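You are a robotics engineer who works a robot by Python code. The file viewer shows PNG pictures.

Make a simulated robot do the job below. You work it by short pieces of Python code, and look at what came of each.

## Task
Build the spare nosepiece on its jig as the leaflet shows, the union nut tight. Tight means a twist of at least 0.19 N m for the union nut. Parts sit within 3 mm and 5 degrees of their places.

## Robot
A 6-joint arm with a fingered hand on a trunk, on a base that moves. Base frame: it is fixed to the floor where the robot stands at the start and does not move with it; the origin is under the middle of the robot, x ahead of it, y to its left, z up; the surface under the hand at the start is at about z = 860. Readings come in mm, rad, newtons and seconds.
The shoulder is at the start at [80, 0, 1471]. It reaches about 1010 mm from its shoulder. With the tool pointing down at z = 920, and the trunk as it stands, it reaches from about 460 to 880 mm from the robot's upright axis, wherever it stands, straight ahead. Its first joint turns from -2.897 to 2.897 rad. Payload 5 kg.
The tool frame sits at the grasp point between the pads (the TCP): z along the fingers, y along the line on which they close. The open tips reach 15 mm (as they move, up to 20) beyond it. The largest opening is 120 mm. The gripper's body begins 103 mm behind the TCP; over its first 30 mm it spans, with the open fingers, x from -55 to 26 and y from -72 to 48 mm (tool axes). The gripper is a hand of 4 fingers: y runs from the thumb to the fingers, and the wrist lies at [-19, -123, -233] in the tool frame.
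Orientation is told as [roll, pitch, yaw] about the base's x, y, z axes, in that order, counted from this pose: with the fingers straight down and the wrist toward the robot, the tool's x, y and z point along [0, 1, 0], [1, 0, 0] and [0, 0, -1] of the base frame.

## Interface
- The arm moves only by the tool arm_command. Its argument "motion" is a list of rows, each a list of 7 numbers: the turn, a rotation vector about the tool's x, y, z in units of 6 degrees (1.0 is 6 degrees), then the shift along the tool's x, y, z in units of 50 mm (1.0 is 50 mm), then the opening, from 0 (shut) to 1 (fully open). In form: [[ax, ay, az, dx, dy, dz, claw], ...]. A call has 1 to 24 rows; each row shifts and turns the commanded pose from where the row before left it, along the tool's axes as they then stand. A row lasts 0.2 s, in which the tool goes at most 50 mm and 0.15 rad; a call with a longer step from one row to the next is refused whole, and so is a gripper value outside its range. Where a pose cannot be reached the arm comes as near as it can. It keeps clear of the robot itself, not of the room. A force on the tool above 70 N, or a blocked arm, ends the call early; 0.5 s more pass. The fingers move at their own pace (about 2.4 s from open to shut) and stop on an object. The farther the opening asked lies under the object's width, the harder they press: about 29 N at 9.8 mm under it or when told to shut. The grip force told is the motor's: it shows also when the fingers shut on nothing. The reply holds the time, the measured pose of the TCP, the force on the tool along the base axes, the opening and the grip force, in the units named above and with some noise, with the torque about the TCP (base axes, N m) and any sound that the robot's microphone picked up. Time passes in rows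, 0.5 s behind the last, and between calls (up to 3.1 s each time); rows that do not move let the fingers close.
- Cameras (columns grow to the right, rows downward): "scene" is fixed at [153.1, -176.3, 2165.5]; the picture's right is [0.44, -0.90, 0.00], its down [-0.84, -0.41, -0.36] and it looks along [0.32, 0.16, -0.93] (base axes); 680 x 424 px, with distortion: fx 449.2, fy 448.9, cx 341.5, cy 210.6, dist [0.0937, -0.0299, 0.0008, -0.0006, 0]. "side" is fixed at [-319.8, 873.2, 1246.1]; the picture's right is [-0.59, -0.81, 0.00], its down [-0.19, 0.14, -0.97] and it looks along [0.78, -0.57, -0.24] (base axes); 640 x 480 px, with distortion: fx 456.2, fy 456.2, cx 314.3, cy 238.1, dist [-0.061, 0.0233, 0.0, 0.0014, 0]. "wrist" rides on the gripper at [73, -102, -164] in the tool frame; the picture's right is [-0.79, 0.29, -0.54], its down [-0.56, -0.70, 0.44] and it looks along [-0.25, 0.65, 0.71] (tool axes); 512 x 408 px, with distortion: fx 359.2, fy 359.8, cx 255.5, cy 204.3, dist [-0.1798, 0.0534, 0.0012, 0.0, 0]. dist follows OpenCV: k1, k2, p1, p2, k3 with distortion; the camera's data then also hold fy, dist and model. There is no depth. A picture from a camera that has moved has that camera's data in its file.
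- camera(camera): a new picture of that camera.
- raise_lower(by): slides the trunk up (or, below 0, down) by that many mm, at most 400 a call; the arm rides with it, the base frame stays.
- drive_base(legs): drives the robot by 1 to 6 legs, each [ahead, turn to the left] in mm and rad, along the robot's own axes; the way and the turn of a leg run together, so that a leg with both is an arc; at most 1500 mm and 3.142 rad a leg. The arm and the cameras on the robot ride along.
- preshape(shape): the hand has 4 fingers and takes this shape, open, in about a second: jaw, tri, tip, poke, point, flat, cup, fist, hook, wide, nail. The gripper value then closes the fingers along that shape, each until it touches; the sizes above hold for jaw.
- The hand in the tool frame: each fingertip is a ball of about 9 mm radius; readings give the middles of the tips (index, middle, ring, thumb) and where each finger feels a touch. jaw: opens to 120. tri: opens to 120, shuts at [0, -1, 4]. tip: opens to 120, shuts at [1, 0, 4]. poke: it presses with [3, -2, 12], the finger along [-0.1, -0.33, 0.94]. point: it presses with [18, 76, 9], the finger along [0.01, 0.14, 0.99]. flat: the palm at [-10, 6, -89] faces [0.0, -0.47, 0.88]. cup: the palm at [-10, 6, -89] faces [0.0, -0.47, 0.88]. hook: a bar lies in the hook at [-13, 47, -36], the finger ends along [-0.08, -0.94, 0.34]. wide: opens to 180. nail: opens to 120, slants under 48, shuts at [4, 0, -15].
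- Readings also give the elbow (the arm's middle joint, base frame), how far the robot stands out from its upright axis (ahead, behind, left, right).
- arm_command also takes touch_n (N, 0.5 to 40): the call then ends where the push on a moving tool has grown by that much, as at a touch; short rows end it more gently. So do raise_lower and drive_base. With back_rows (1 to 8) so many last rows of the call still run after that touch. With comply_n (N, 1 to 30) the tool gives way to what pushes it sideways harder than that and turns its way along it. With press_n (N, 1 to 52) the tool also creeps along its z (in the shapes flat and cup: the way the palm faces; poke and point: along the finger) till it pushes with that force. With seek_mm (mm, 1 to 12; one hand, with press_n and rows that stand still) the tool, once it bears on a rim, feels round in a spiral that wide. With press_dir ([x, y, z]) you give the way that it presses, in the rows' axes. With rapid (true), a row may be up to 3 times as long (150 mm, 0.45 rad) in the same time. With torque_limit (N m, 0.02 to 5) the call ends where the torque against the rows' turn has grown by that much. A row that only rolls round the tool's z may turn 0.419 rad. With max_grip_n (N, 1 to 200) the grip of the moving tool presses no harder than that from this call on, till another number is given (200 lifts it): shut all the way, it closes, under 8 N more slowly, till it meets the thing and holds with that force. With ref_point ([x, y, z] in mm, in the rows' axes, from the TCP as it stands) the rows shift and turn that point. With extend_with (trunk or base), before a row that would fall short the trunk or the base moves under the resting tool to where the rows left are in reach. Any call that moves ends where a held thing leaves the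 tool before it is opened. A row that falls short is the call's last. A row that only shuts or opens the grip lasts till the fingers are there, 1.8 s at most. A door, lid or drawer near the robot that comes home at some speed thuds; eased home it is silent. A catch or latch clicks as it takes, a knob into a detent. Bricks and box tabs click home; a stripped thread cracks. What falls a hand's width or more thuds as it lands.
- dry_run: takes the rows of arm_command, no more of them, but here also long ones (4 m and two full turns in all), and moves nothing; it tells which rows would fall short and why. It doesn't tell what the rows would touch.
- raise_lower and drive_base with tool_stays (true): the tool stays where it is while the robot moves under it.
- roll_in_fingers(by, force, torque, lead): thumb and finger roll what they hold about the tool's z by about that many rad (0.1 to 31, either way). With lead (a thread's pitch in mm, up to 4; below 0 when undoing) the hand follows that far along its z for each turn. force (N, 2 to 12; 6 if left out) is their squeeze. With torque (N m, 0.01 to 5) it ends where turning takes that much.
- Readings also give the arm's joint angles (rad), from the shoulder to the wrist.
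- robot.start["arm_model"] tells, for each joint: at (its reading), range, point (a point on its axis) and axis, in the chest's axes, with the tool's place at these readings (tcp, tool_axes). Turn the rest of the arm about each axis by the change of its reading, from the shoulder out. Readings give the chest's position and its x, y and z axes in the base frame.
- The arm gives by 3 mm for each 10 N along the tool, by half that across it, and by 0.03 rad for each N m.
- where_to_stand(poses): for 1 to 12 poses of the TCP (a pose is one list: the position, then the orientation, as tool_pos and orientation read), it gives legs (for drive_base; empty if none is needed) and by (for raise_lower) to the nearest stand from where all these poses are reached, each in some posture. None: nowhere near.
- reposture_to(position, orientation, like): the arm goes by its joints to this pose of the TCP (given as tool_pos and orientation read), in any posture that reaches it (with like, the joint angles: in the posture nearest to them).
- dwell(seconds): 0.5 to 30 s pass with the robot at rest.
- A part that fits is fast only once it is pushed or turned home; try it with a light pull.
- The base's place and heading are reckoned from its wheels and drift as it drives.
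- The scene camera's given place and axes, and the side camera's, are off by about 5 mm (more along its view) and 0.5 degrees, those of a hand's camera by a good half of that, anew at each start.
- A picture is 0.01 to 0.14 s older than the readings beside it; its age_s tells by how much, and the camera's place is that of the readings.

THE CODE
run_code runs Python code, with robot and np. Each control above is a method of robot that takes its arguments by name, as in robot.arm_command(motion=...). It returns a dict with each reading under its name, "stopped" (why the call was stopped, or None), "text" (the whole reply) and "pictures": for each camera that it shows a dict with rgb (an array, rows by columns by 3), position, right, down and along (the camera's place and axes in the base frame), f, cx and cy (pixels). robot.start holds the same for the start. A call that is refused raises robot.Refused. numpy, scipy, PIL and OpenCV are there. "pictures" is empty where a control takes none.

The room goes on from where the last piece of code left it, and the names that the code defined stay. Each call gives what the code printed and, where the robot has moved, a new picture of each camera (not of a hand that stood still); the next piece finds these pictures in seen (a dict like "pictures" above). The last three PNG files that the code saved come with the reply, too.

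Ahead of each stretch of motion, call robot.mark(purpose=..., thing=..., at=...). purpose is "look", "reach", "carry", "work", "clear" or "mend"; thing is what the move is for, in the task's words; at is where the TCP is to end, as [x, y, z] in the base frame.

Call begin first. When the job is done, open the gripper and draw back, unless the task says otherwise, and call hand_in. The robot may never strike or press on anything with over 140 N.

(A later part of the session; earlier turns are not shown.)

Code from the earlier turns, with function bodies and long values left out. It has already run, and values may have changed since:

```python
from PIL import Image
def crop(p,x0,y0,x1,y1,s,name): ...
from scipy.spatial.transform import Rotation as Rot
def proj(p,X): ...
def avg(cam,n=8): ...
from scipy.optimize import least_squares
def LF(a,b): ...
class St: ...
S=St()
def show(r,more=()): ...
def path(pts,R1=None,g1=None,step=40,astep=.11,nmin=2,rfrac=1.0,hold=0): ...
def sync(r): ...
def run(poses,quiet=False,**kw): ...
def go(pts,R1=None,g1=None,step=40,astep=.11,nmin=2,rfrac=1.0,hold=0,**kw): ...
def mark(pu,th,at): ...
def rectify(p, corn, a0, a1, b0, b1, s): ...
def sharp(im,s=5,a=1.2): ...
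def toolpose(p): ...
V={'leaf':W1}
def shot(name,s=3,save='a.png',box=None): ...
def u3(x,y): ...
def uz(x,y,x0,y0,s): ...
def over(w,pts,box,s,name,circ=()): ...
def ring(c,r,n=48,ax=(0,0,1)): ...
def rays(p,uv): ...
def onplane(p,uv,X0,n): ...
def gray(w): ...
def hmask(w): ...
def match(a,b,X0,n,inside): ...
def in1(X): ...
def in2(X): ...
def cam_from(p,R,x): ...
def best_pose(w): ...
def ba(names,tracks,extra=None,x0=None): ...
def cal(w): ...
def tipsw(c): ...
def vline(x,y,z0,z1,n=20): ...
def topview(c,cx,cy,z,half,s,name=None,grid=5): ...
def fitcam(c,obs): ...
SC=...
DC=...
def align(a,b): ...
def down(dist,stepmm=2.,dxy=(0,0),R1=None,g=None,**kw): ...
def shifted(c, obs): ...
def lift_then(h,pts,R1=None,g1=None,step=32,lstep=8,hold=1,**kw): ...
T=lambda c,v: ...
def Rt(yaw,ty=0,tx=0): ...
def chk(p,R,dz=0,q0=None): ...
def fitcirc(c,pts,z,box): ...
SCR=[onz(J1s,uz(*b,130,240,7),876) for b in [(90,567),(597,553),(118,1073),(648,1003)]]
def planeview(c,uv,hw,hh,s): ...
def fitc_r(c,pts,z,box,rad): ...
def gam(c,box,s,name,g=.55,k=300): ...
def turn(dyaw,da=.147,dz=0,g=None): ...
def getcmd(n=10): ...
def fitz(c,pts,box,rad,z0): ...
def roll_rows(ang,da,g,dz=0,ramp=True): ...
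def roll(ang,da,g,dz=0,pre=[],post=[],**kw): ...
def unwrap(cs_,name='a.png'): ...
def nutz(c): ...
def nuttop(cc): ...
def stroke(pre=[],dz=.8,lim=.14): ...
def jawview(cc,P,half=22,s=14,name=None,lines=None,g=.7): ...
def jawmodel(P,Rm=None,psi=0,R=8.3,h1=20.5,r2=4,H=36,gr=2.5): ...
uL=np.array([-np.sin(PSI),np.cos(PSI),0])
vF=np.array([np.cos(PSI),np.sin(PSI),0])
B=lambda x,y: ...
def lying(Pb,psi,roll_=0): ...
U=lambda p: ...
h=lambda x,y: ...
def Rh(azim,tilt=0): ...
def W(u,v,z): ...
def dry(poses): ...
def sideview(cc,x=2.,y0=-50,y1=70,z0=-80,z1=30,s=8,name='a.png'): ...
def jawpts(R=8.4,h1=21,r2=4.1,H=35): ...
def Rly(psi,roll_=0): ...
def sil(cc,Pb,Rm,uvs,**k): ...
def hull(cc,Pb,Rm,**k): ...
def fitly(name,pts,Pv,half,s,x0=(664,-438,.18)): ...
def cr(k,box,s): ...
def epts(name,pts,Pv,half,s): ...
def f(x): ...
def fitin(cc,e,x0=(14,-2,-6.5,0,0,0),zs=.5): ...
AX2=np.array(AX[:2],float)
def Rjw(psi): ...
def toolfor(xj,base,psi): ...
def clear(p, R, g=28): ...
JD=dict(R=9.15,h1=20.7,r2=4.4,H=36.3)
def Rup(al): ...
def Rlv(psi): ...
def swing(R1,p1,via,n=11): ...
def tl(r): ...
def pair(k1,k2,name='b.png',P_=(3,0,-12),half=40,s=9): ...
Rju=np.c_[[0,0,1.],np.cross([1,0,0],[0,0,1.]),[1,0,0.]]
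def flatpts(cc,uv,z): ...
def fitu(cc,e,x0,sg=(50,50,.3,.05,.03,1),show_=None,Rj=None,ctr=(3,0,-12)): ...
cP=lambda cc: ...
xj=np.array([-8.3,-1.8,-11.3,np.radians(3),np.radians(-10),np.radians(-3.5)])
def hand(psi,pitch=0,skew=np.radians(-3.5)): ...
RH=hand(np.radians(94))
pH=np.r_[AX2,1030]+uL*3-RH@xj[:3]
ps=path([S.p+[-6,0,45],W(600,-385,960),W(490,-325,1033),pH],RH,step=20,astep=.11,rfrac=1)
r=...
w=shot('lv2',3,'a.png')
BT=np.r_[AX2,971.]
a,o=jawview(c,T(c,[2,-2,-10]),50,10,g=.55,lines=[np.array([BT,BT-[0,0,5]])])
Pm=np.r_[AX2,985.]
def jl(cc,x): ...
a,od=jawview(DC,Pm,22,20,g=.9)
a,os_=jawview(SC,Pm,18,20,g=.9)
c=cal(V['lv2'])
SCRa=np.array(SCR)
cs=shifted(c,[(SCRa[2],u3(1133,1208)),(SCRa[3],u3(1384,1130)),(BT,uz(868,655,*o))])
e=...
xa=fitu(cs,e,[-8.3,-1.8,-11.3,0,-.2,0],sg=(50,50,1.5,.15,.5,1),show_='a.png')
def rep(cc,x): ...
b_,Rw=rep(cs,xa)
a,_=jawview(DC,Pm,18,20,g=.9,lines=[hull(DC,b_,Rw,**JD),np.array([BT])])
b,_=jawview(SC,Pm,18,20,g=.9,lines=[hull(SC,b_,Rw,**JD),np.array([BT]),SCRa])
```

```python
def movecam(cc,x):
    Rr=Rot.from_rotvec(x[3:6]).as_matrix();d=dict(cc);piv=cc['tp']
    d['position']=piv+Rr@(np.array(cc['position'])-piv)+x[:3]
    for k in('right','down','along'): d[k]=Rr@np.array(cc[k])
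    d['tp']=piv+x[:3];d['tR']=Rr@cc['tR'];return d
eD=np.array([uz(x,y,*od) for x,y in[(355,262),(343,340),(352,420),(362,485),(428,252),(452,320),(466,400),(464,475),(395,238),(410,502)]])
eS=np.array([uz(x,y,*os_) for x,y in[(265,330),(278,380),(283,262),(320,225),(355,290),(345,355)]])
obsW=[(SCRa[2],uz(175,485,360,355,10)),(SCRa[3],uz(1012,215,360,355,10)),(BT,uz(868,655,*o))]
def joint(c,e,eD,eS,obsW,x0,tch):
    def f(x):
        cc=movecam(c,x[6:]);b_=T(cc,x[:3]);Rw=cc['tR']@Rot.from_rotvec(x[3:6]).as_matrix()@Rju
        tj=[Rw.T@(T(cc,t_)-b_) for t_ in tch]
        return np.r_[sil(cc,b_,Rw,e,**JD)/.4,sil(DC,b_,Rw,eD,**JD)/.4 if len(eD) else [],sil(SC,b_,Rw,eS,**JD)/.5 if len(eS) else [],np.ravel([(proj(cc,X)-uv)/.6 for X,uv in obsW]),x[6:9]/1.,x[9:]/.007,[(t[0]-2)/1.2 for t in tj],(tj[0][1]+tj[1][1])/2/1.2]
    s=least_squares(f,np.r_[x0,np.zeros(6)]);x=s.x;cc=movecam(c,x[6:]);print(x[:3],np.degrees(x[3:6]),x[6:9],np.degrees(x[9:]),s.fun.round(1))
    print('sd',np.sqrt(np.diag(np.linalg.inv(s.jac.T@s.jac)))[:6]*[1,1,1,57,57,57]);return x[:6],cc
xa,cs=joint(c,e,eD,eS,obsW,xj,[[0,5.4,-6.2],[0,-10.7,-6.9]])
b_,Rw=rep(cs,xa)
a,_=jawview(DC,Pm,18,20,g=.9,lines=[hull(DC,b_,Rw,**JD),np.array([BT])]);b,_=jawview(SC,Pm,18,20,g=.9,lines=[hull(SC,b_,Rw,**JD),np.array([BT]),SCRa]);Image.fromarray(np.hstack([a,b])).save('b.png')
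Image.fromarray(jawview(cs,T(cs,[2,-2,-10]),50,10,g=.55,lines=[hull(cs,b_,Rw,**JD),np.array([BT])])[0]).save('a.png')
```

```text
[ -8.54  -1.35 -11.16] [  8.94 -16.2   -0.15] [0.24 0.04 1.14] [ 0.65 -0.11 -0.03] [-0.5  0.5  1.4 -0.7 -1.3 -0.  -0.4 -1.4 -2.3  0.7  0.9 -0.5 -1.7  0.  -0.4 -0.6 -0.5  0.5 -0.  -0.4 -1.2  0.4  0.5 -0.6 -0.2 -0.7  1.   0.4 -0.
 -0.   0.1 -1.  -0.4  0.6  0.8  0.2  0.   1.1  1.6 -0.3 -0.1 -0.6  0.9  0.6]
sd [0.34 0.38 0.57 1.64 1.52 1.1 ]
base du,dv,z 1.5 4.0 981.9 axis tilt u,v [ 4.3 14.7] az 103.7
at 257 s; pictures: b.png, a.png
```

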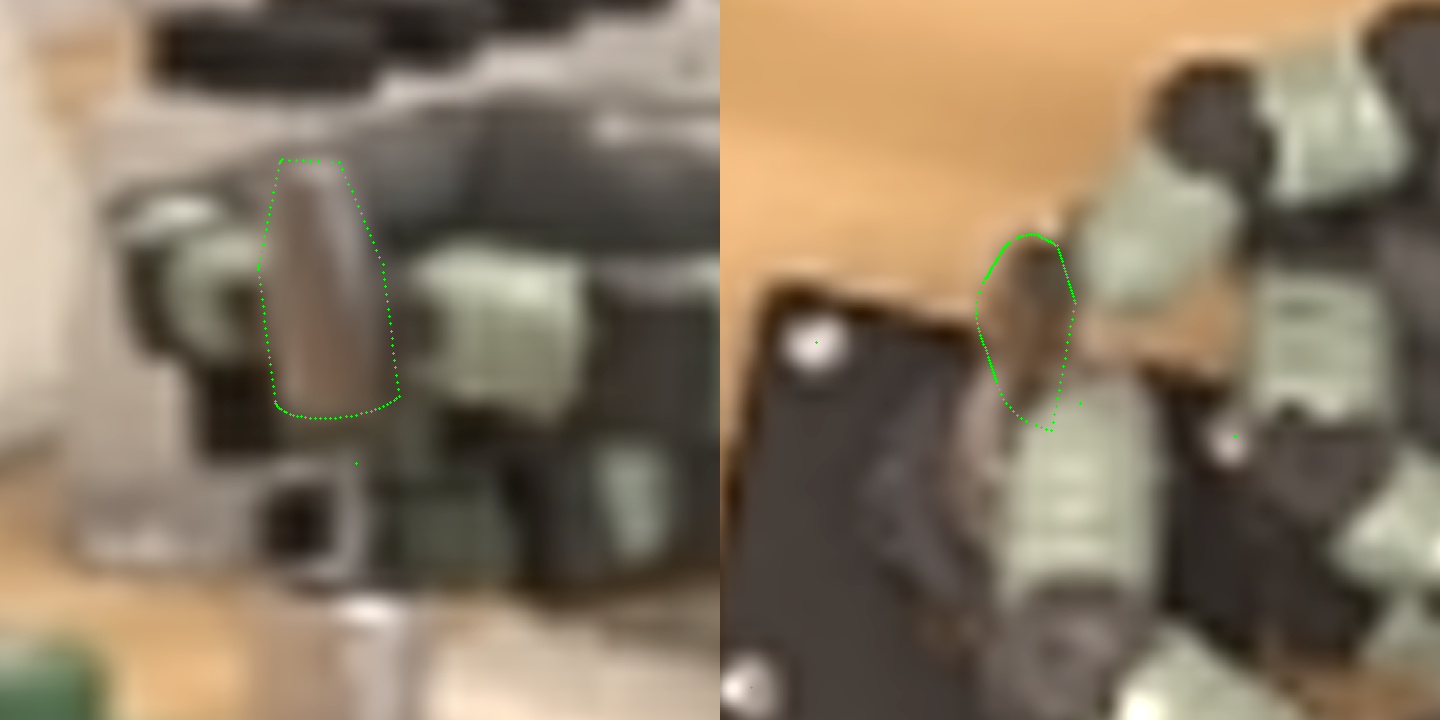

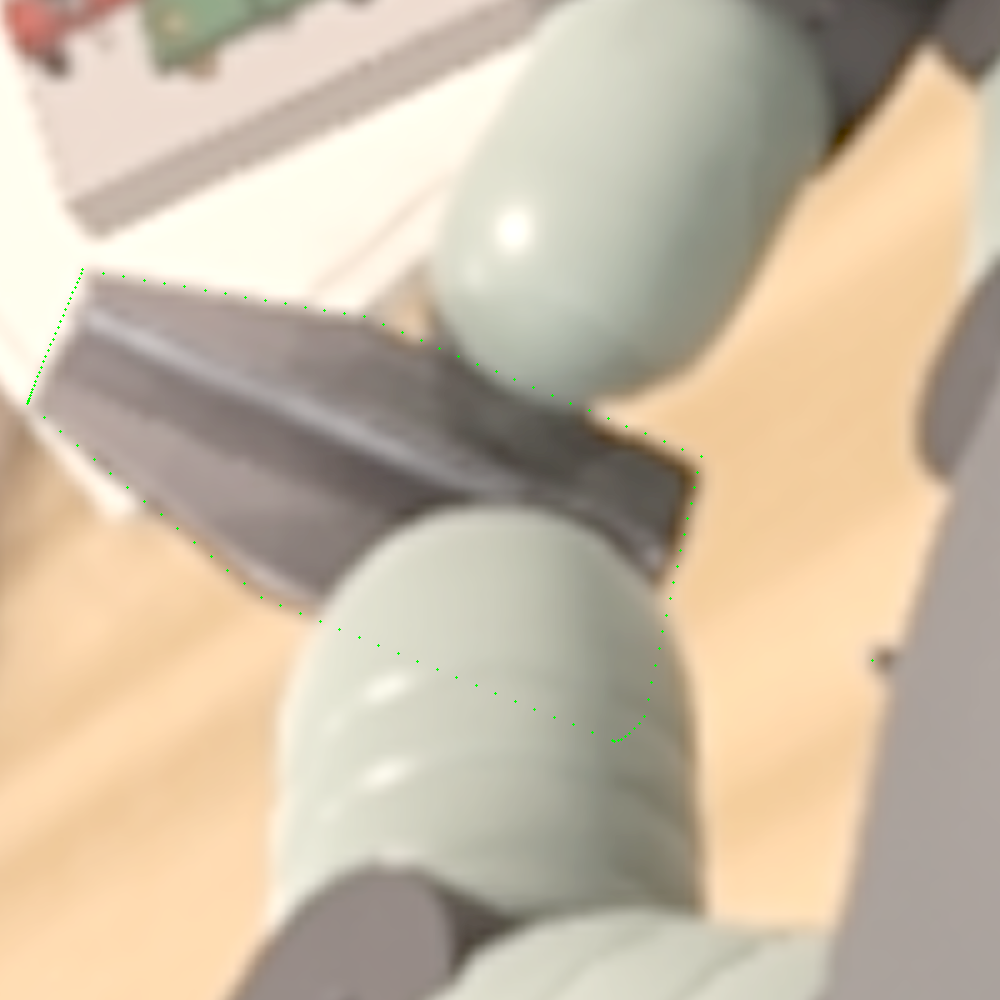

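```python
wr=T(cs,[-19,-123,-233]);print(U(wr),proj(DC,wr),[proj(DC,wr-[0,0,d_]).round() for d_ in(40,60,80)])
over(DC,[wr,wr-[0,0,40],wr-[0,0,60],wr-[0,0,80]],(420,170,600,280),7,'a.png',circ=[np.array([W(289,v_,860) for v_ in np.arange(-700,-200,20)])])
over(SC,[wr,wr-[0,0,60]],(370,230,530,380),7,'b.png',circ=[np.array([W(289,v_,z_) for v_ in np.arange(-700,-200,20) for z_ in(860,)]),np.array([W(289,v_,wr[2]) for v_ in np.arange(-700,-200,10)])])
```

```text
(278.0, -506.6, 975.7) [525.22 222.26] [array([524., 235.]), array([523., 242.]), array([522., 248.])]
at 257 s; pictures: a.png, b.png
```

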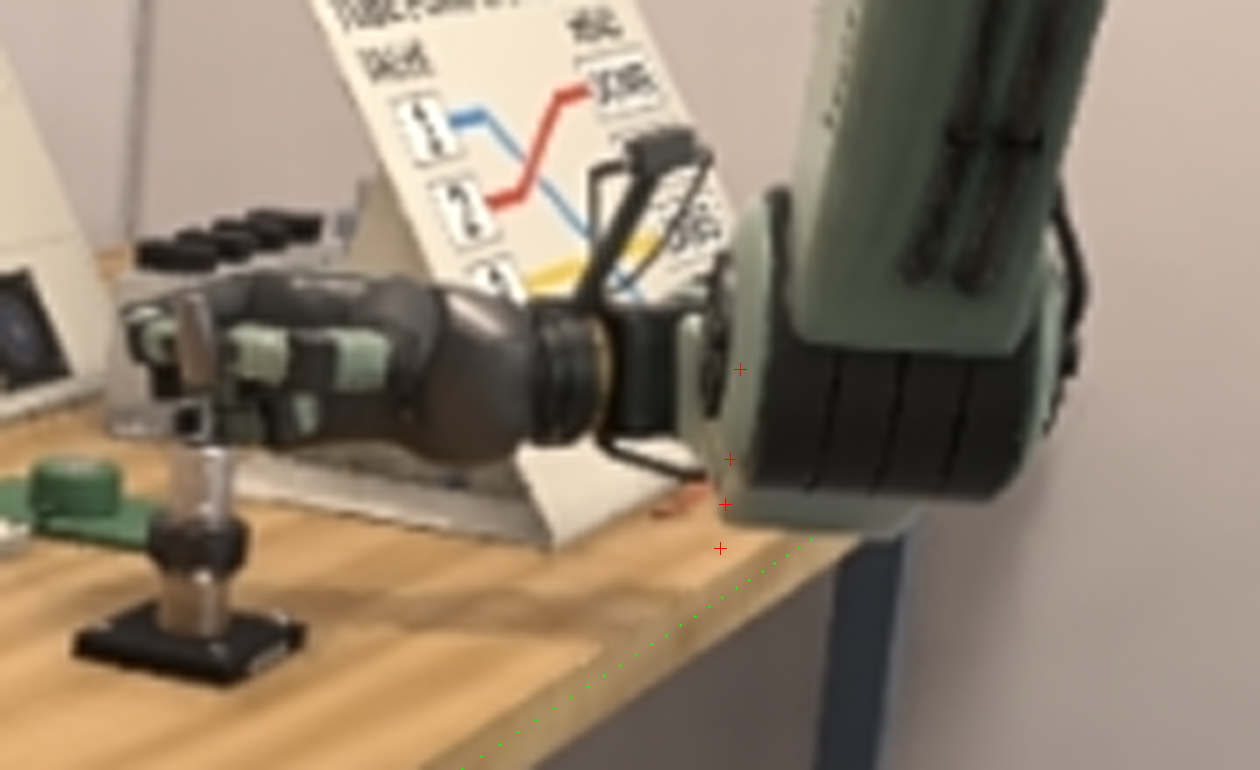

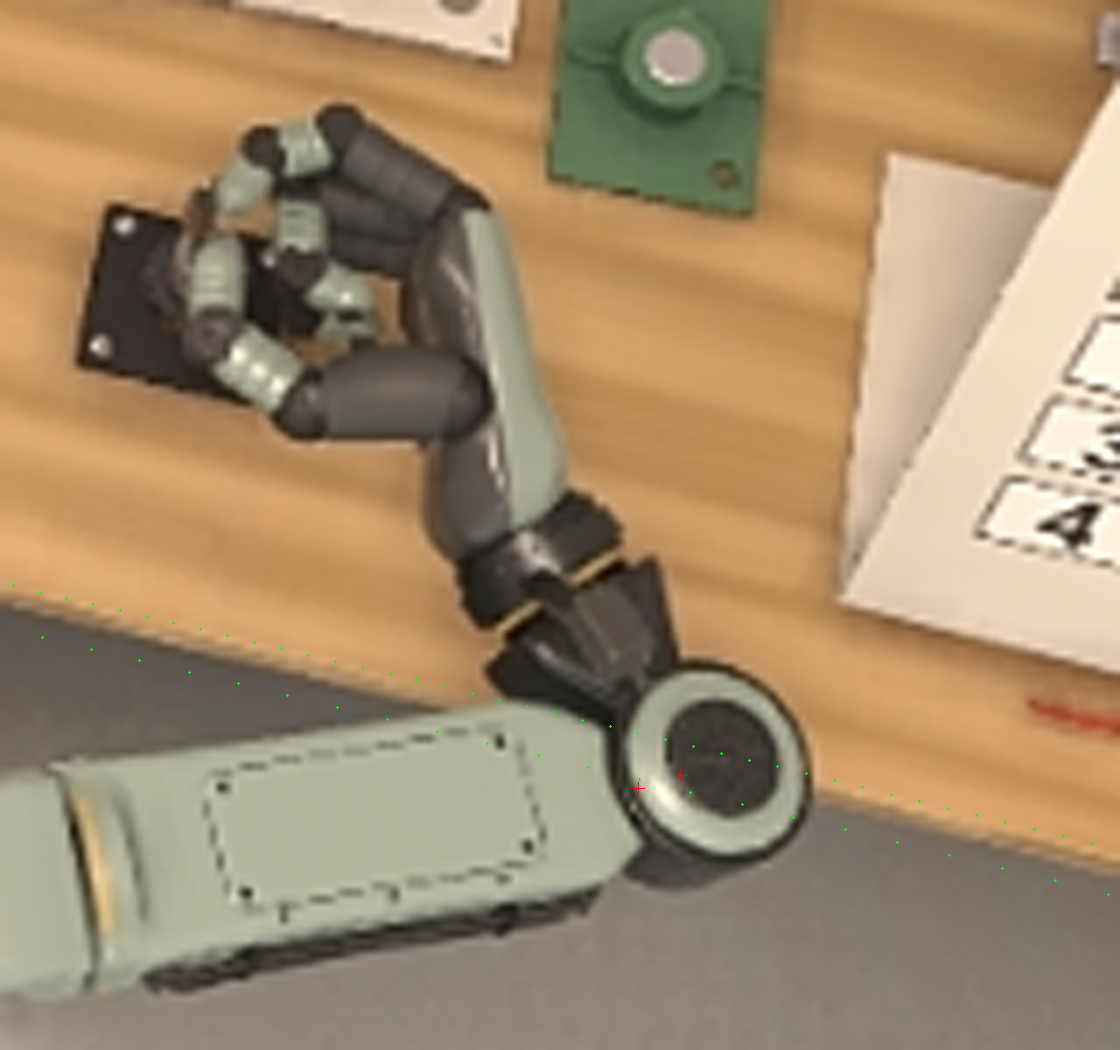

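```python
def moveobj(b_now,cc,steps):
    # steps: (base target, world rotvec); returns commanded poses
    out=[]
    for bt,wv in steps:
        Rr=Rot.from_rotvec(wv).as_matrix();tp_new=np.array(bt)+Rr@(cc['tp']-b_now)
        out.append((S.p+tp_new-cc['tp'],Rr@S.R,S.g))
    return out
JW=lambda du,dv,z:np.r_[AX2,z]+du*vF+dv*uL
wv=vF*np.radians(3)-uL*np.radians(3)
print(np.degrees([(Rot.from_rotvec(wv).as_matrix()@Rw[:,2])@d for d in(vF,uL)]))
steps=[(JW(1.0,3.8,980),wv*.15),(JW(.4,3.5,976.5),wv*.4),(JW(0,3.2,972),wv*.65),(JW(0,3,967.5),wv*.85),(JW(0,2.7,963.5),wv),(JW(0,2.2,960.5),wv),(JW(0,1.7,958.5),wv),(JW(0,1.5,957.7),wv)]
ps=moveobj(b_,cs,steps)
dry(ps+[(ps[-1][0]-[0,0,10],ps[-1][1],0),(ps[-1][0]-[0,0,8]-uL*30,ps[-1][1],0)])
mark('carry','left jaw',ps[-1][0]-[0,0,8])
r=run(ps,touch_n=3)
w=shot('lv3',3,None);c=cal(w);print(c['tp'],S.p)
SC['rgb']=avg('scene',24)['rgb'];DC['rgb']=avg('side',24)['rgb']
bp=T(c,xa[:3]);Rp_=c['tR']@Rot.from_rotvec(xa[3:]).as_matrix()@Rju;rep(c,xa)
a,o=jawview(c,T(c,[2,-2,-10]),50,10,g=.55);Image.fromarray(a).save('a.png')
Pm=np.r_[AX2,968.]
a,od=jawview(DC,Pm,18,20,g=.9);b,os_=jawview(SC,Pm,18,20,g=.9);Image.fromarray(np.hstack([a,b])).save('b.png')
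crop(c,380,340,512,408,9,'c.png');print([proj(c,X).round(1) for X in SCR])
```

```text
[ 1.36 11.78]
every row is in reach
fingertips at the last pose, as now bent (base frame): [[513.0, -236.0, 961.0], [500.0, -289.0, 942.0], [498.0, -297.0, 919.0], [483.0, -240.0, 959.0]]
stopped=None; t=258.5; tool_pos=[494.4, -194.5, 964.2]; orientation=[1.636, 0.017, 0.068]; contact_force=[0.2, 0.0, -1.0]; moment=[0.04, -0.02, 0.02]; finger_gap=6.6; grasp_force=4.9; fingertips=[[4.8, 12.8, -14.4], [-10.6, -3.1, -66.5], [-33.5, -5.8, -76.3], [2.4, -18.2, -15.5]]
   | touch: [[0.1, 5.2, -4.8], -, -, [-0.4, -10.3, -6.4]]
   | joints allow a turn about the tool's z of: [0.524, -0.349]
   cmd [ 492.38 -194.58  964.69] [1.631, 0.018, 0.072]
[ 494.14 -194.51  965.59] [ 492.38 -194.58  964.69]
base du,dv,z 0.6 0.3 956.4 axis tilt u,v [ 1.6 12.3] az 102.9
[array([350.9, 326.2]), array([419.2, 287.3]), array([349.6, 396.8]), array([430.8, 365.5])]
at 258 s; pictures: scene, wrist, side, a.png, b.png, c.png
```

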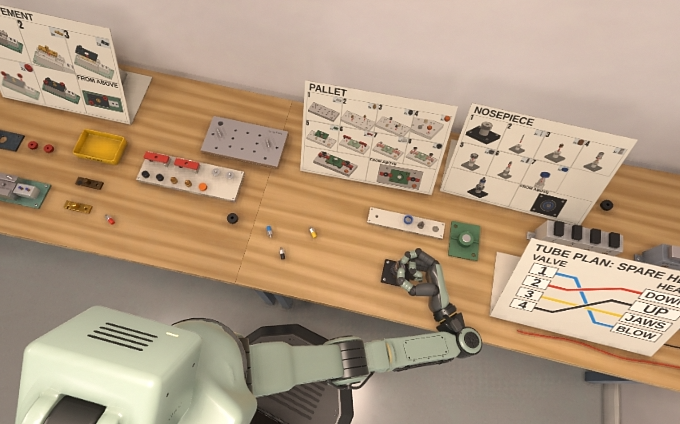

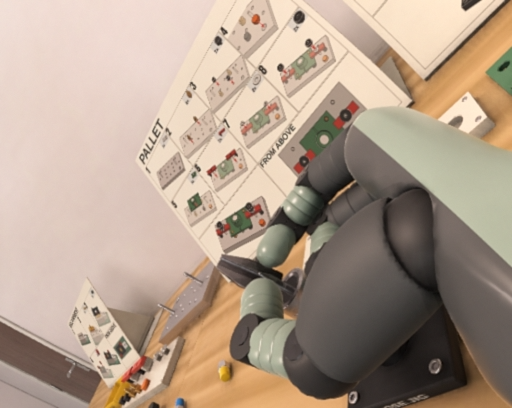

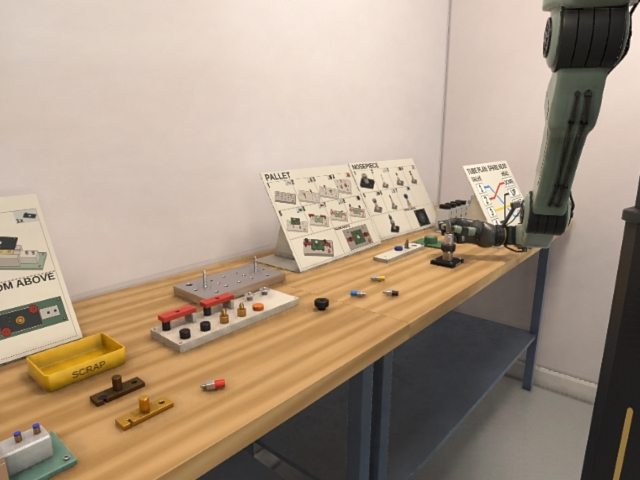

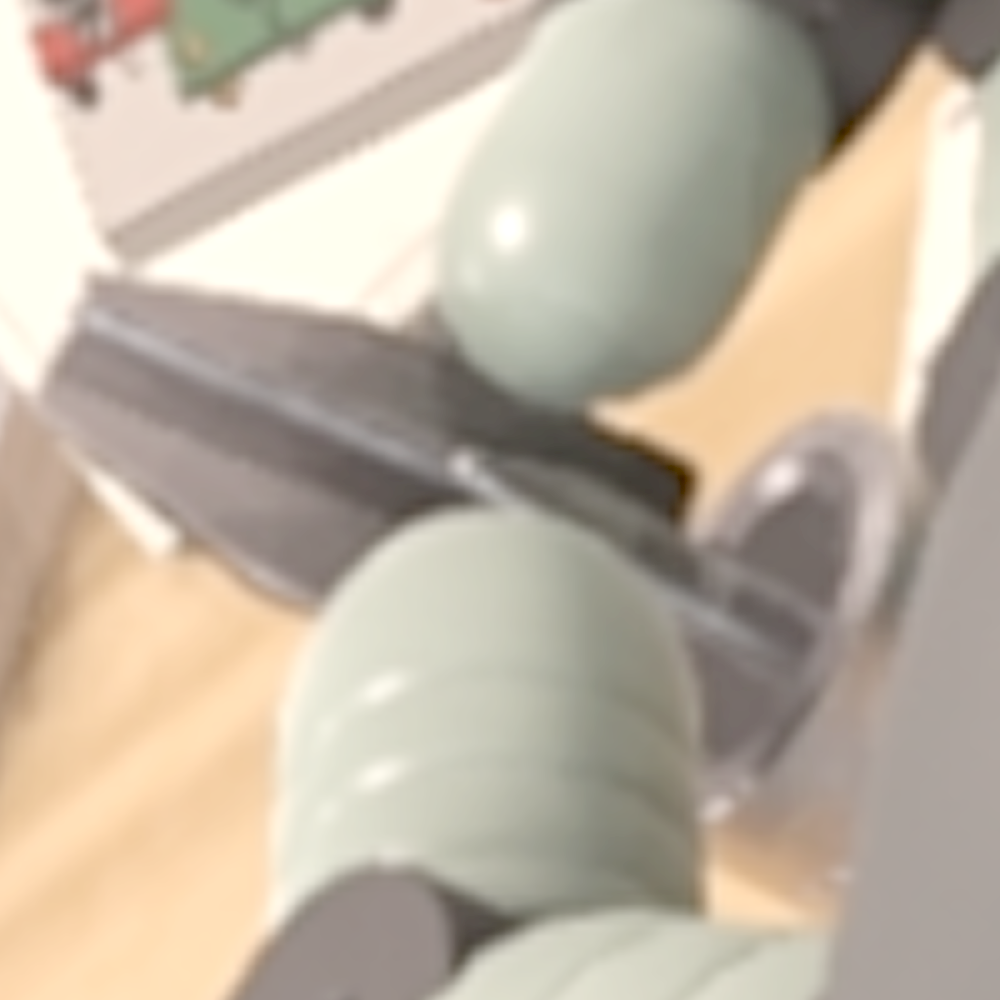

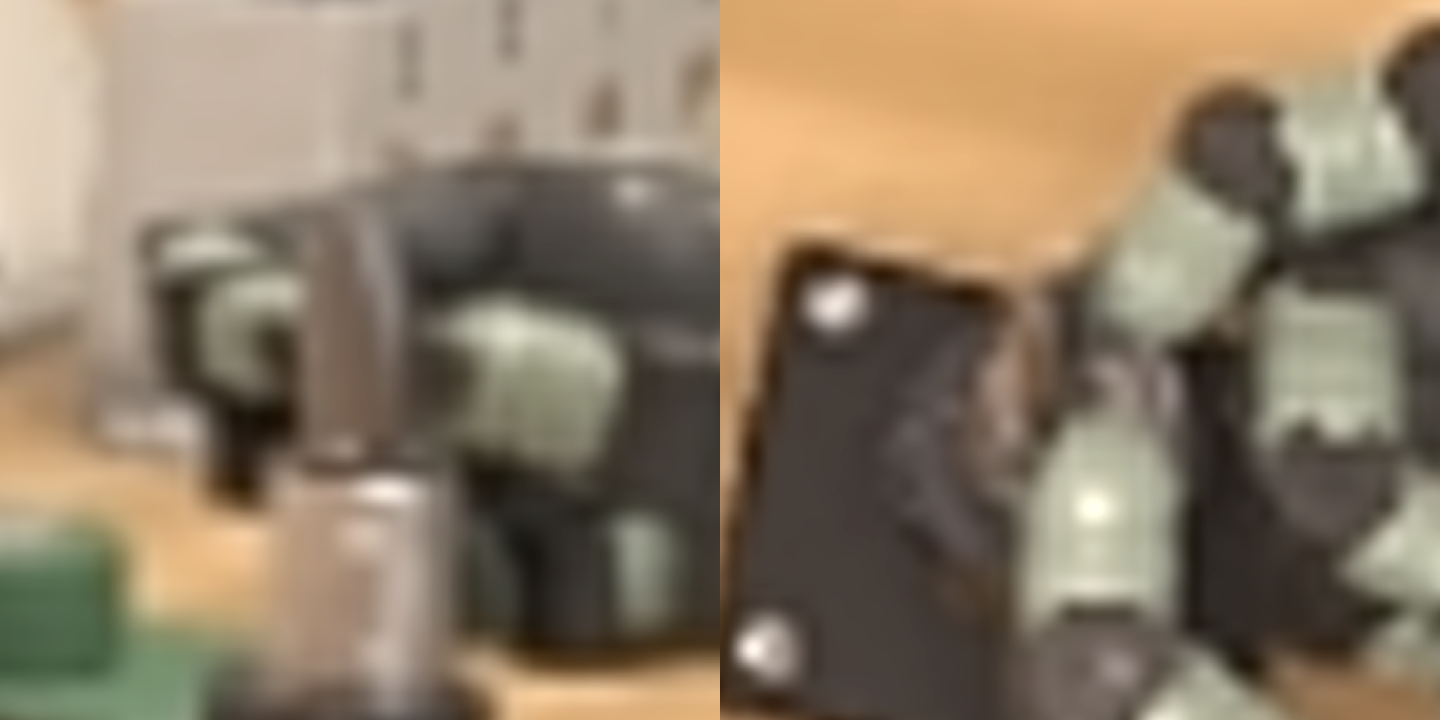

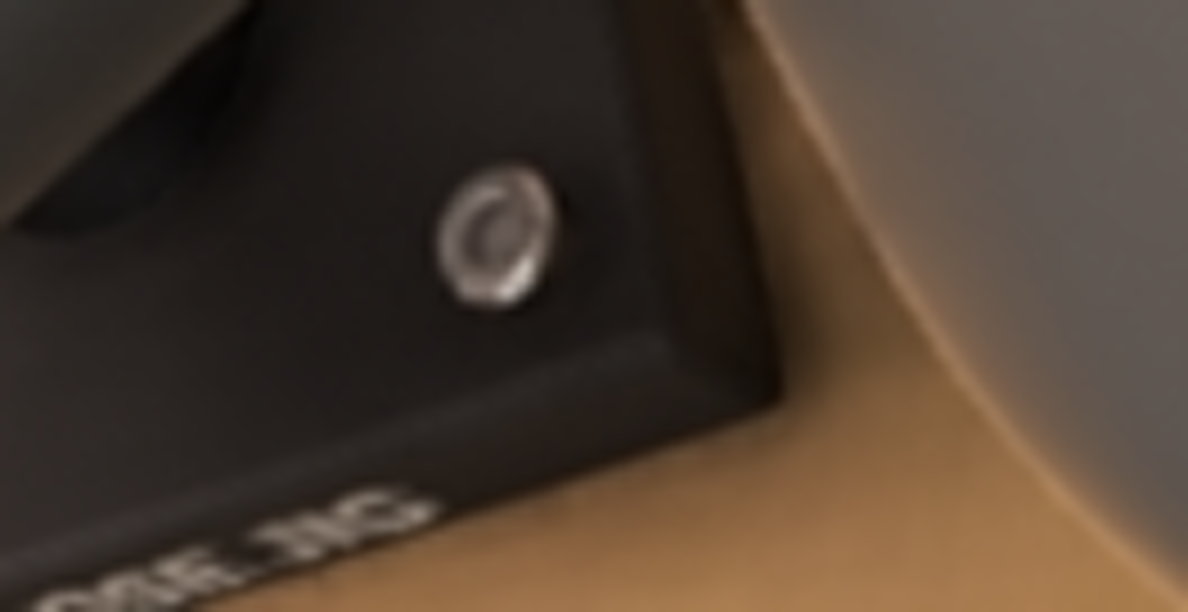

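```python
e=np.array([uz(x,y,*o) for x,y in[(88,274),(230,296),(370,320),(425,348),(600,420),(698,468),(687,515),(60,350),(38,405),(140,505),(255,588),(315,612)]])
eD=np.array([uz(x,y,*od) for x,y in[(302,225),(297,300),(302,380),(308,440),(385,215),(405,290),(410,380),(345,200)]])
obsW=[(SCRa[3],uz(497,237,380,340,9)),(BT,uz(450,455,*o))]
xb,cs=joint(c,e,eD,[],obsW,xa,[[0,5.3,-5.8],[-.2,-10.5,-6.7]])
b_,Rw=rep(cs,xb)
th=np.linspace(0,2*np.pi,60)
circ=lambda r_,z:np.c_[AX2[0]+r_*np.cos(th),AX2[1]+r_*np.sin(th),np.full(60,z)]
Image.fromarray(jawview(cs,T(cs,[-8,-2,-10]),36,14,g=.55,lines=[hull(cs,b_,Rw,**JD),np.array([BT-[0,0,z_] for z_ in range(0,26,2)]),circ(13.15,952.5),circ(9.6,952.5)])[0]).save('a.png')
a,_=jawview(DC,Pm,18,20,g=.9,lines=[hull(DC,b_,Rw,**JD),circ(13.15,952.5)[::3],circ(13.15,935)[::3]]);b,_=jawview(SC,Pm,18,20,g=.9,lines=[hull(SC,b_,Rw,**JD),np.array([BT]),SCRa]);Image.fromarray(np.hstack([a,b])).save('b.png')
```

```text
[ -8.65  -1.43 -11.47] [ 11.63 -16.13   0.2 ] [0.17 1.13 0.14] [ 0.72 -0.2  -0.04] [-0.5  0.3  0.7 -0.5 -0.3 -0.6 -1.  -2.  -0.9  2.  -0.4 -1.4  1.4 -0.6 -1.3 -1.8  0.7  0.  -0.8  1.2 -1.8 -0.7  1.8  0.8  0.2  1.1  0.1  1.8 -0.5
 -0.1 -0.3  1.6  0.3]
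sd [0.36 0.37 0.58 1.61 1.66 1.22]
base du,dv,z 0.9 1.2 956.3 axis tilt u,v [ 1.2 11.6] az 105.6
at 258 s; pictures: a.png, b.png
```

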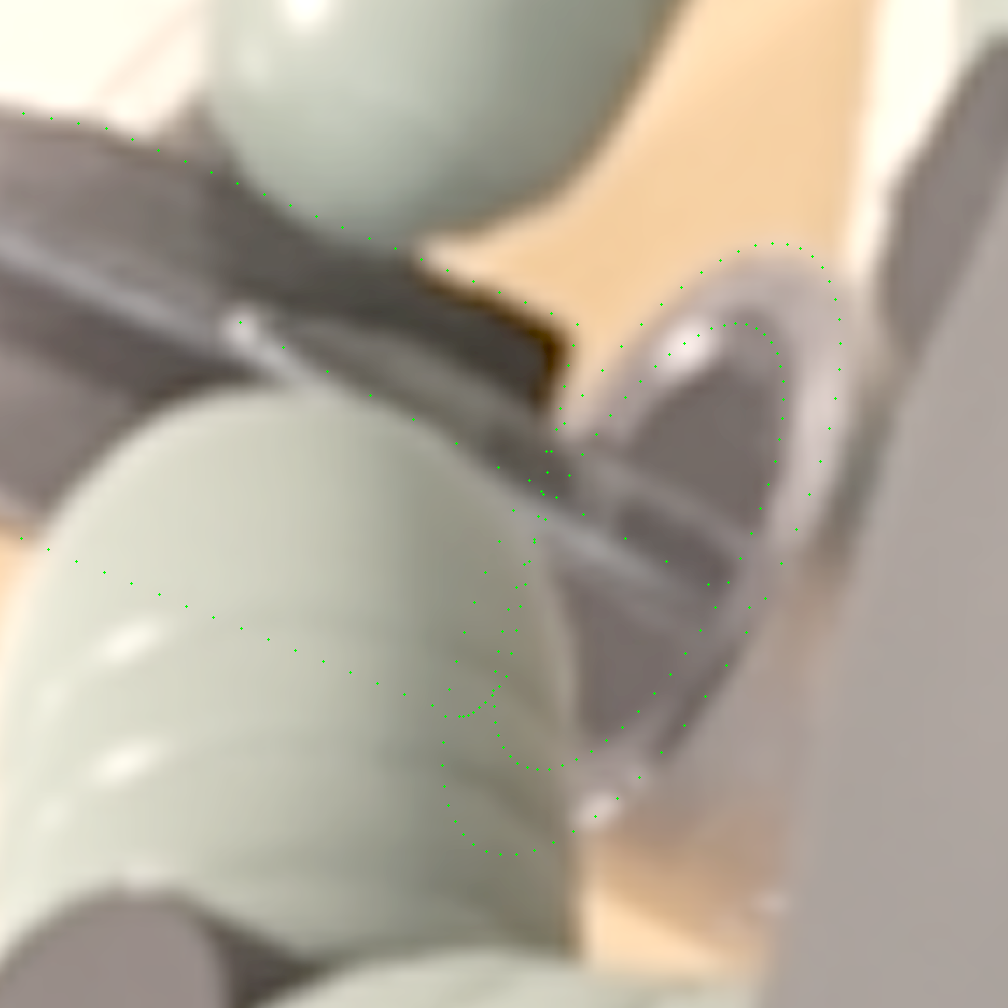

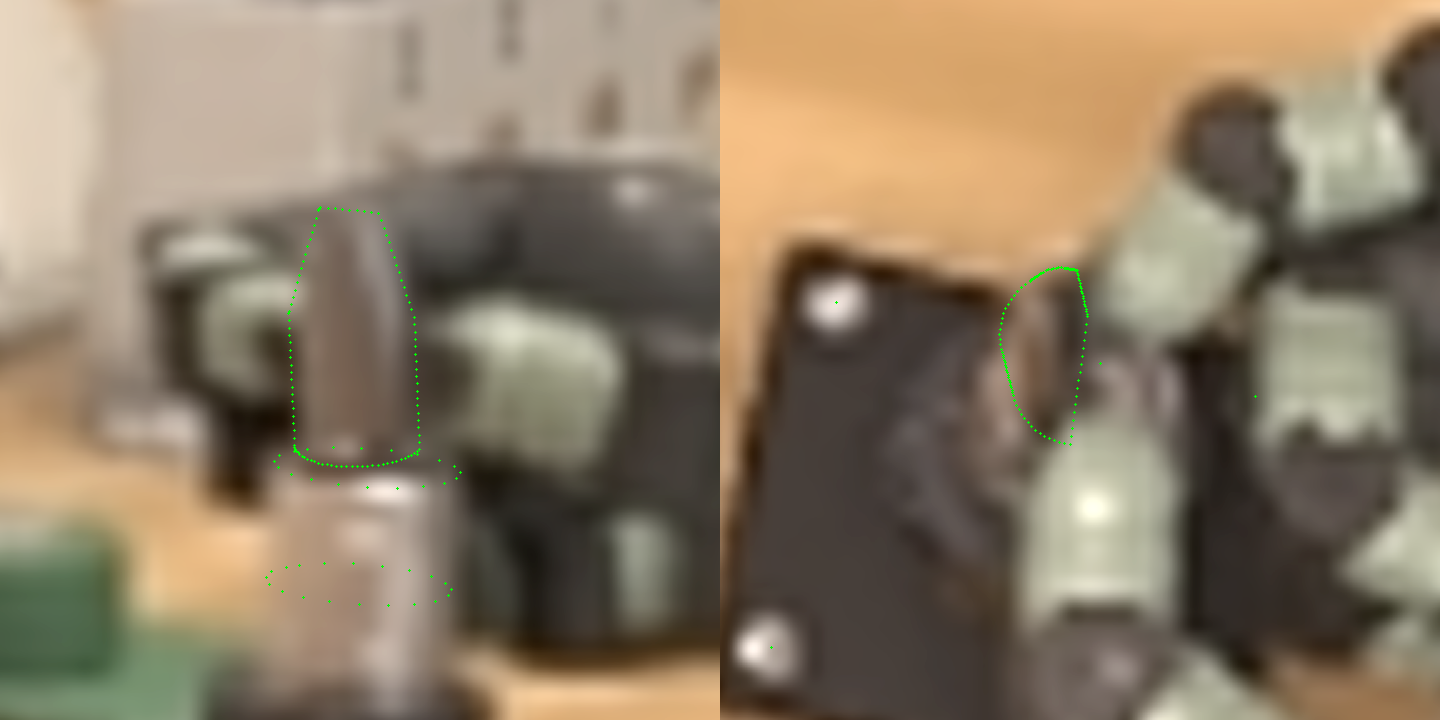

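```python
steps=[(JW(.4,.5,956.0),0*wv),(JW(0,-.1,955.2),0*wv)]+[(JW(0,-.2,z_),0*wv) for z_ in(954.2,953.1,952,950.9,949.8,949)]
ps=moveobj(b_,cs,steps)
r=run(ps,touch_n=2.5)
w=shot('lv4',3,None);c=cal(w);print(c['tp'],S.p)
SC['rgb']=avg('scene',24)['rgb'];DC['rgb']=avg('side',24)['rgb']
rep(c,xb)
a,o=jawview(c,T(c,[2,-2,-10]),50,10,g=.55);Image.fromarray(a).save('a.png')
a,od=jawview(DC,Pm,18,20,g=.9);b,os_=jawview(SC,Pm,18,20,g=.9);Image.fromarray(np.hstack([a,b])).save('b.png')
```

```text
stopped=stopped in row 8: the force on the tool changed by as much as was asked; the commanded pose now lies on the row's line, as far along as the tool got; t=260.6; tool_pos=[493.9, -196.0, 959.4]; orientation=[1.634, 0.016, 0.068]; contact_force=[-0.2, 0.9, -0.7]; moment=[0.02, -0.02, -0.02]; finger_gap=6.6; grasp_force=4.1; fingertips=[[5.5, 12.4, -13.9], [-10.6, -3.1, -66.5], [-33.5, -5.8, -76.3], [2.4, -18.2, -15.5]]
   | touch: [[-0.1, 6.6, -6.0], -, -, [-0.1, -10.8, -6.3]]
   | joints allow a turn about the tool's z of: [0.524, -0.349]
   | stopped in row 8: the force on the tool changed by as much as was asked; the commanded pose now lies on the row's line, as far along as the tool got
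   cmd [ 493.9 -196.   959.4] [1.634, 0.016, 0.068]
[ 492.65 -195.46  960.97] [ 493.9 -196.   959.4]
base du,dv,z -1.2 -0.6 951.6 axis tilt u,v [ 1.6 12.2] az 105.8
at 261 s; pictures: scene, wrist, side, a.png, b.png
```

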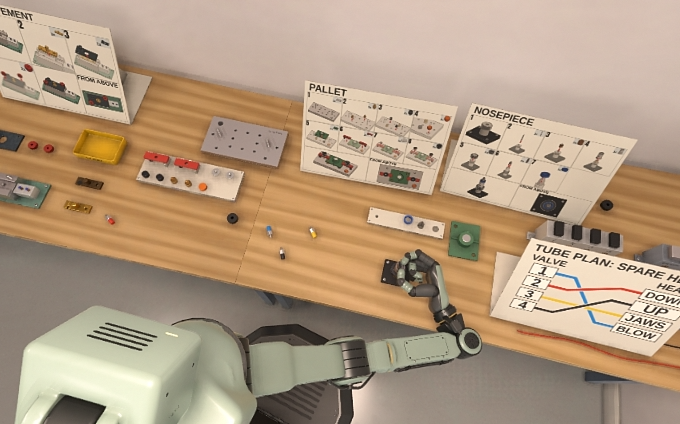

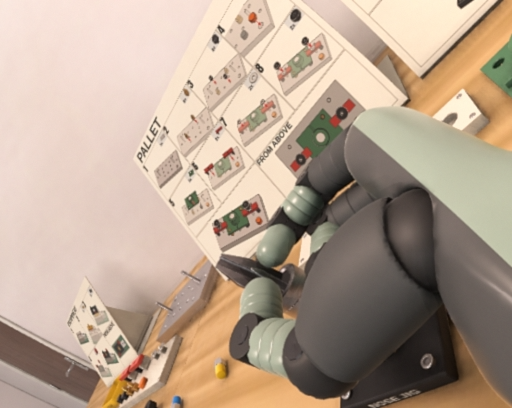

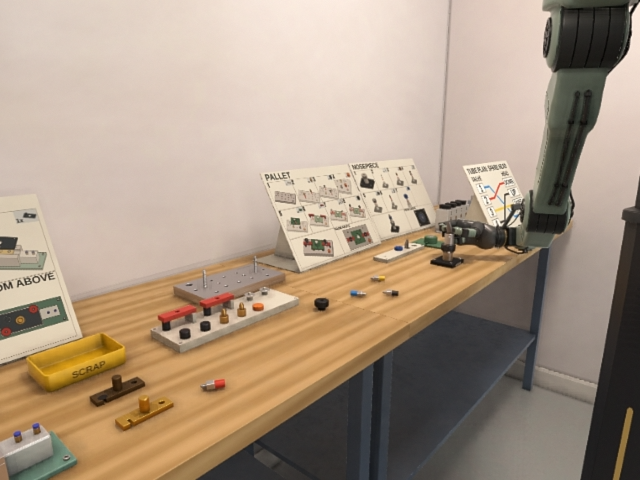

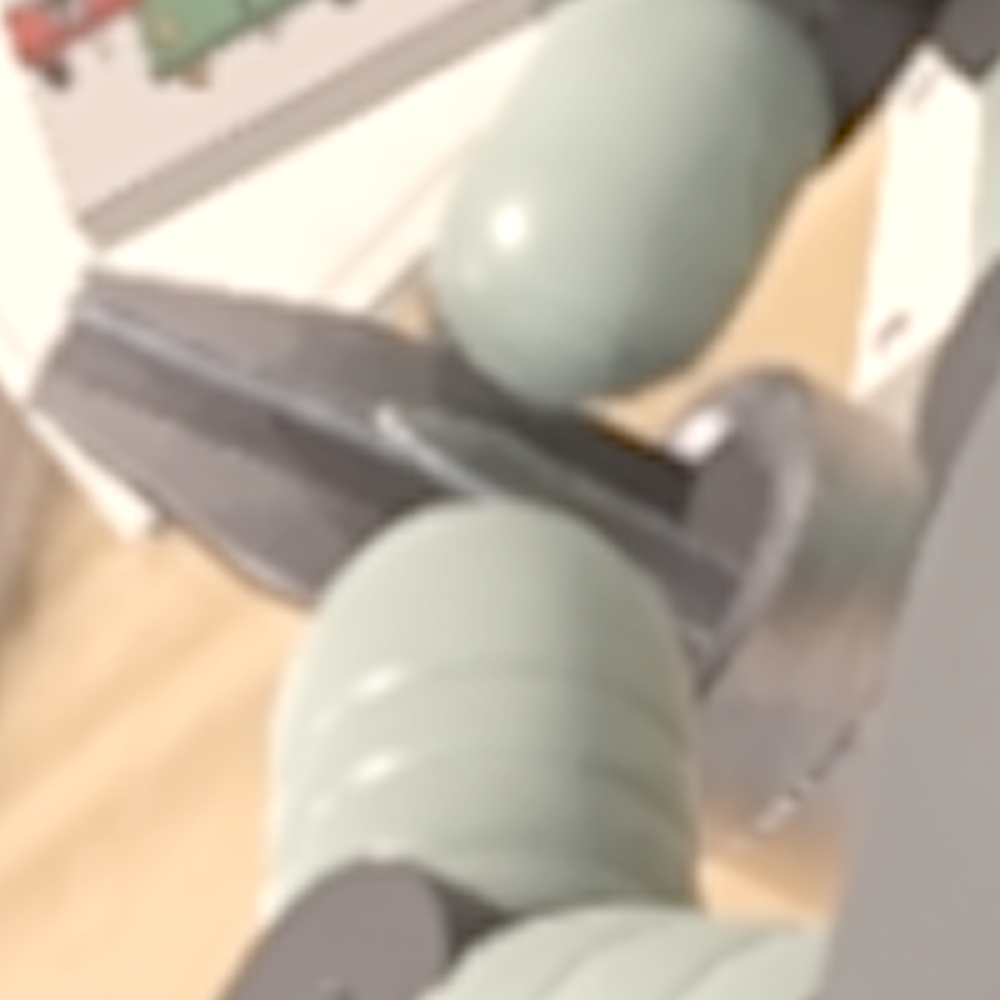

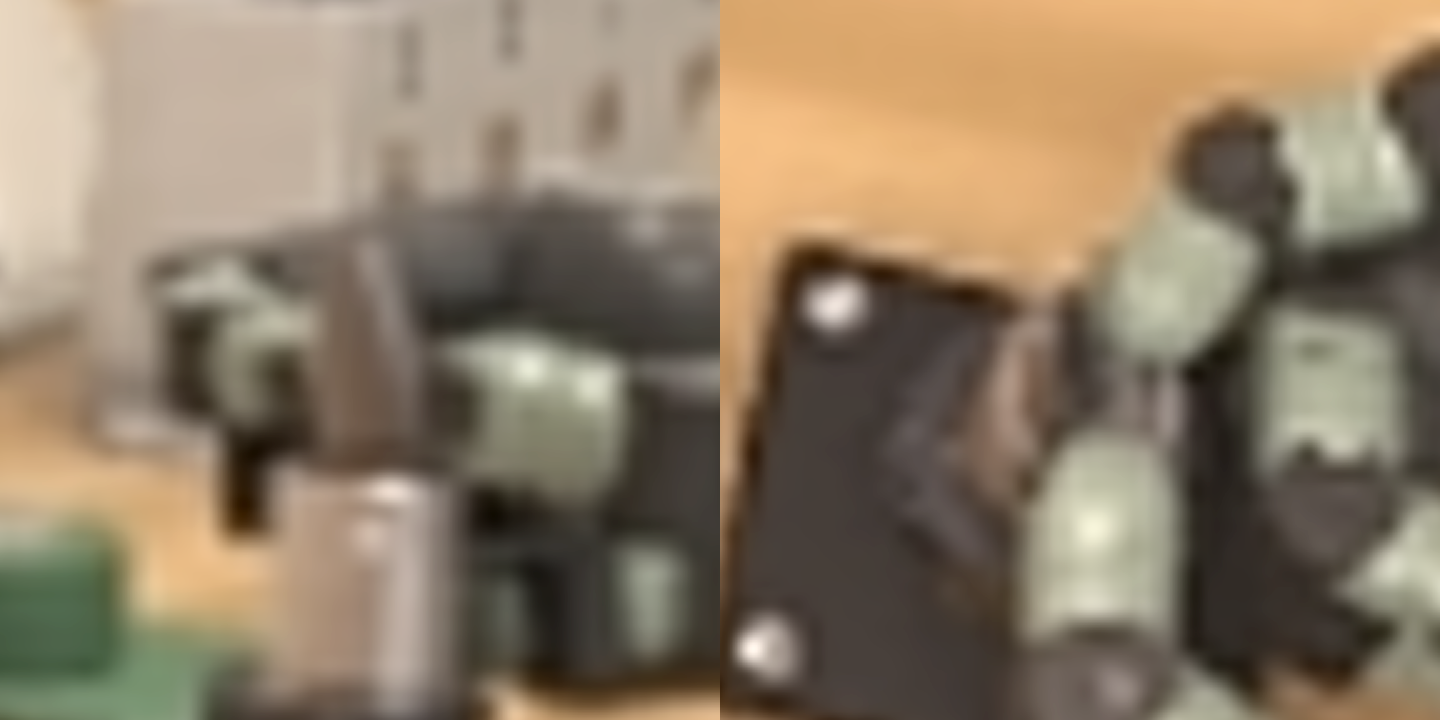

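```python
e=np.array([uz(x,y,*o) for x,y in[(84,268),(230,290),(368,314),(425,345),(600,418),(692,465),(683,515),(58,340),(30,405),(140,502),(250,585),(310,610)]])
eD=np.array([uz(x,y,*od) for x,y in[(320,260),(308,330),(315,400),(322,455),(395,250),(418,325),(425,410),(355,232)]])
# same picture features in lv3 for the relative shift
_,o3=jawview(cal(V['lv3']),T(cal(V['lv3']),[2,-2,-10]),50,10)
obsW=[(SCRa[3],np.array([426.3,361.3])),(BT,uz(378,408,*o))]
cs3=cs
xc,cs=joint(c,e,eD,[],obsW,xb,[[0,6,-5.8],[-.2,-10.7,-6.5]])
b_,Rw=rep(cs,xc)
Image.fromarray(jawview(cs,T(cs,[-8,-2,-10]),36,14,g=.55,lines=[hull(cs,b_,Rw,**JD),np.array([BT-[0,0,z_] for z_ in range(0,26,2)]),circ(13.15,952.5),circ(9.6,952.5)])[0]).save('a.png')
a,_=jawview(DC,Pm,18,20,g=.9,lines=[hull(DC,b_,Rw,**JD),circ(13.15,952.5)[::3],circ(13.15,935)[::3]]);b,_=jawview(SC,Pm,18,20,g=.9,lines=[hull(SC,b_,Rw,**JD),np.array([BT]),SCRa]);Image.fromarray(np.hstack([a,b])).save('b.png')
print(getcmd())
```

```text
[ -8.44  -1.89 -11.35] [  8.95 -15.6    0.71] [0.38 0.43 0.39] [ 0.48 -0.25  0.04] [-0.2  0.4  0.9 -0.5  0.3 -1.2 -1.3 -1.7  0.9  1.3 -0.9 -2.   0.5 -0.4 -1.3 -1.8  0.2 -0.1 -0.5  0.6 -1.5 -0.7  1.4  0.5  0.4  0.4  0.4  1.2 -0.6
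  0.1 -0.2  1.5 -0. ]
sd [0.33 0.41 0.6  1.71 1.83 1.36]
base du,dv,z -1.1 -0.0 952.1 axis tilt u,v [ 2.1 11.2] az 103.1
(array([ 491.85, -195.53,  959.73]), array([[ 0.05,  1.  , -0.08],
       [-0.06,  0.08,  1.  ],
       [ 1.  , -0.04,  0.06]]), np.float64(0.538971582452341), 'every row is in reach\nfingertips at the last pose, as now bent (base frame): [[504.0, -210.0, 965.0], [492.0, -264.0, 946.0], [490.0, -272.0, 923.0], [475.0, -215.0, 963.0]]')
at 261 s; pictures: scene, wrist, side, a.png, b.png
```

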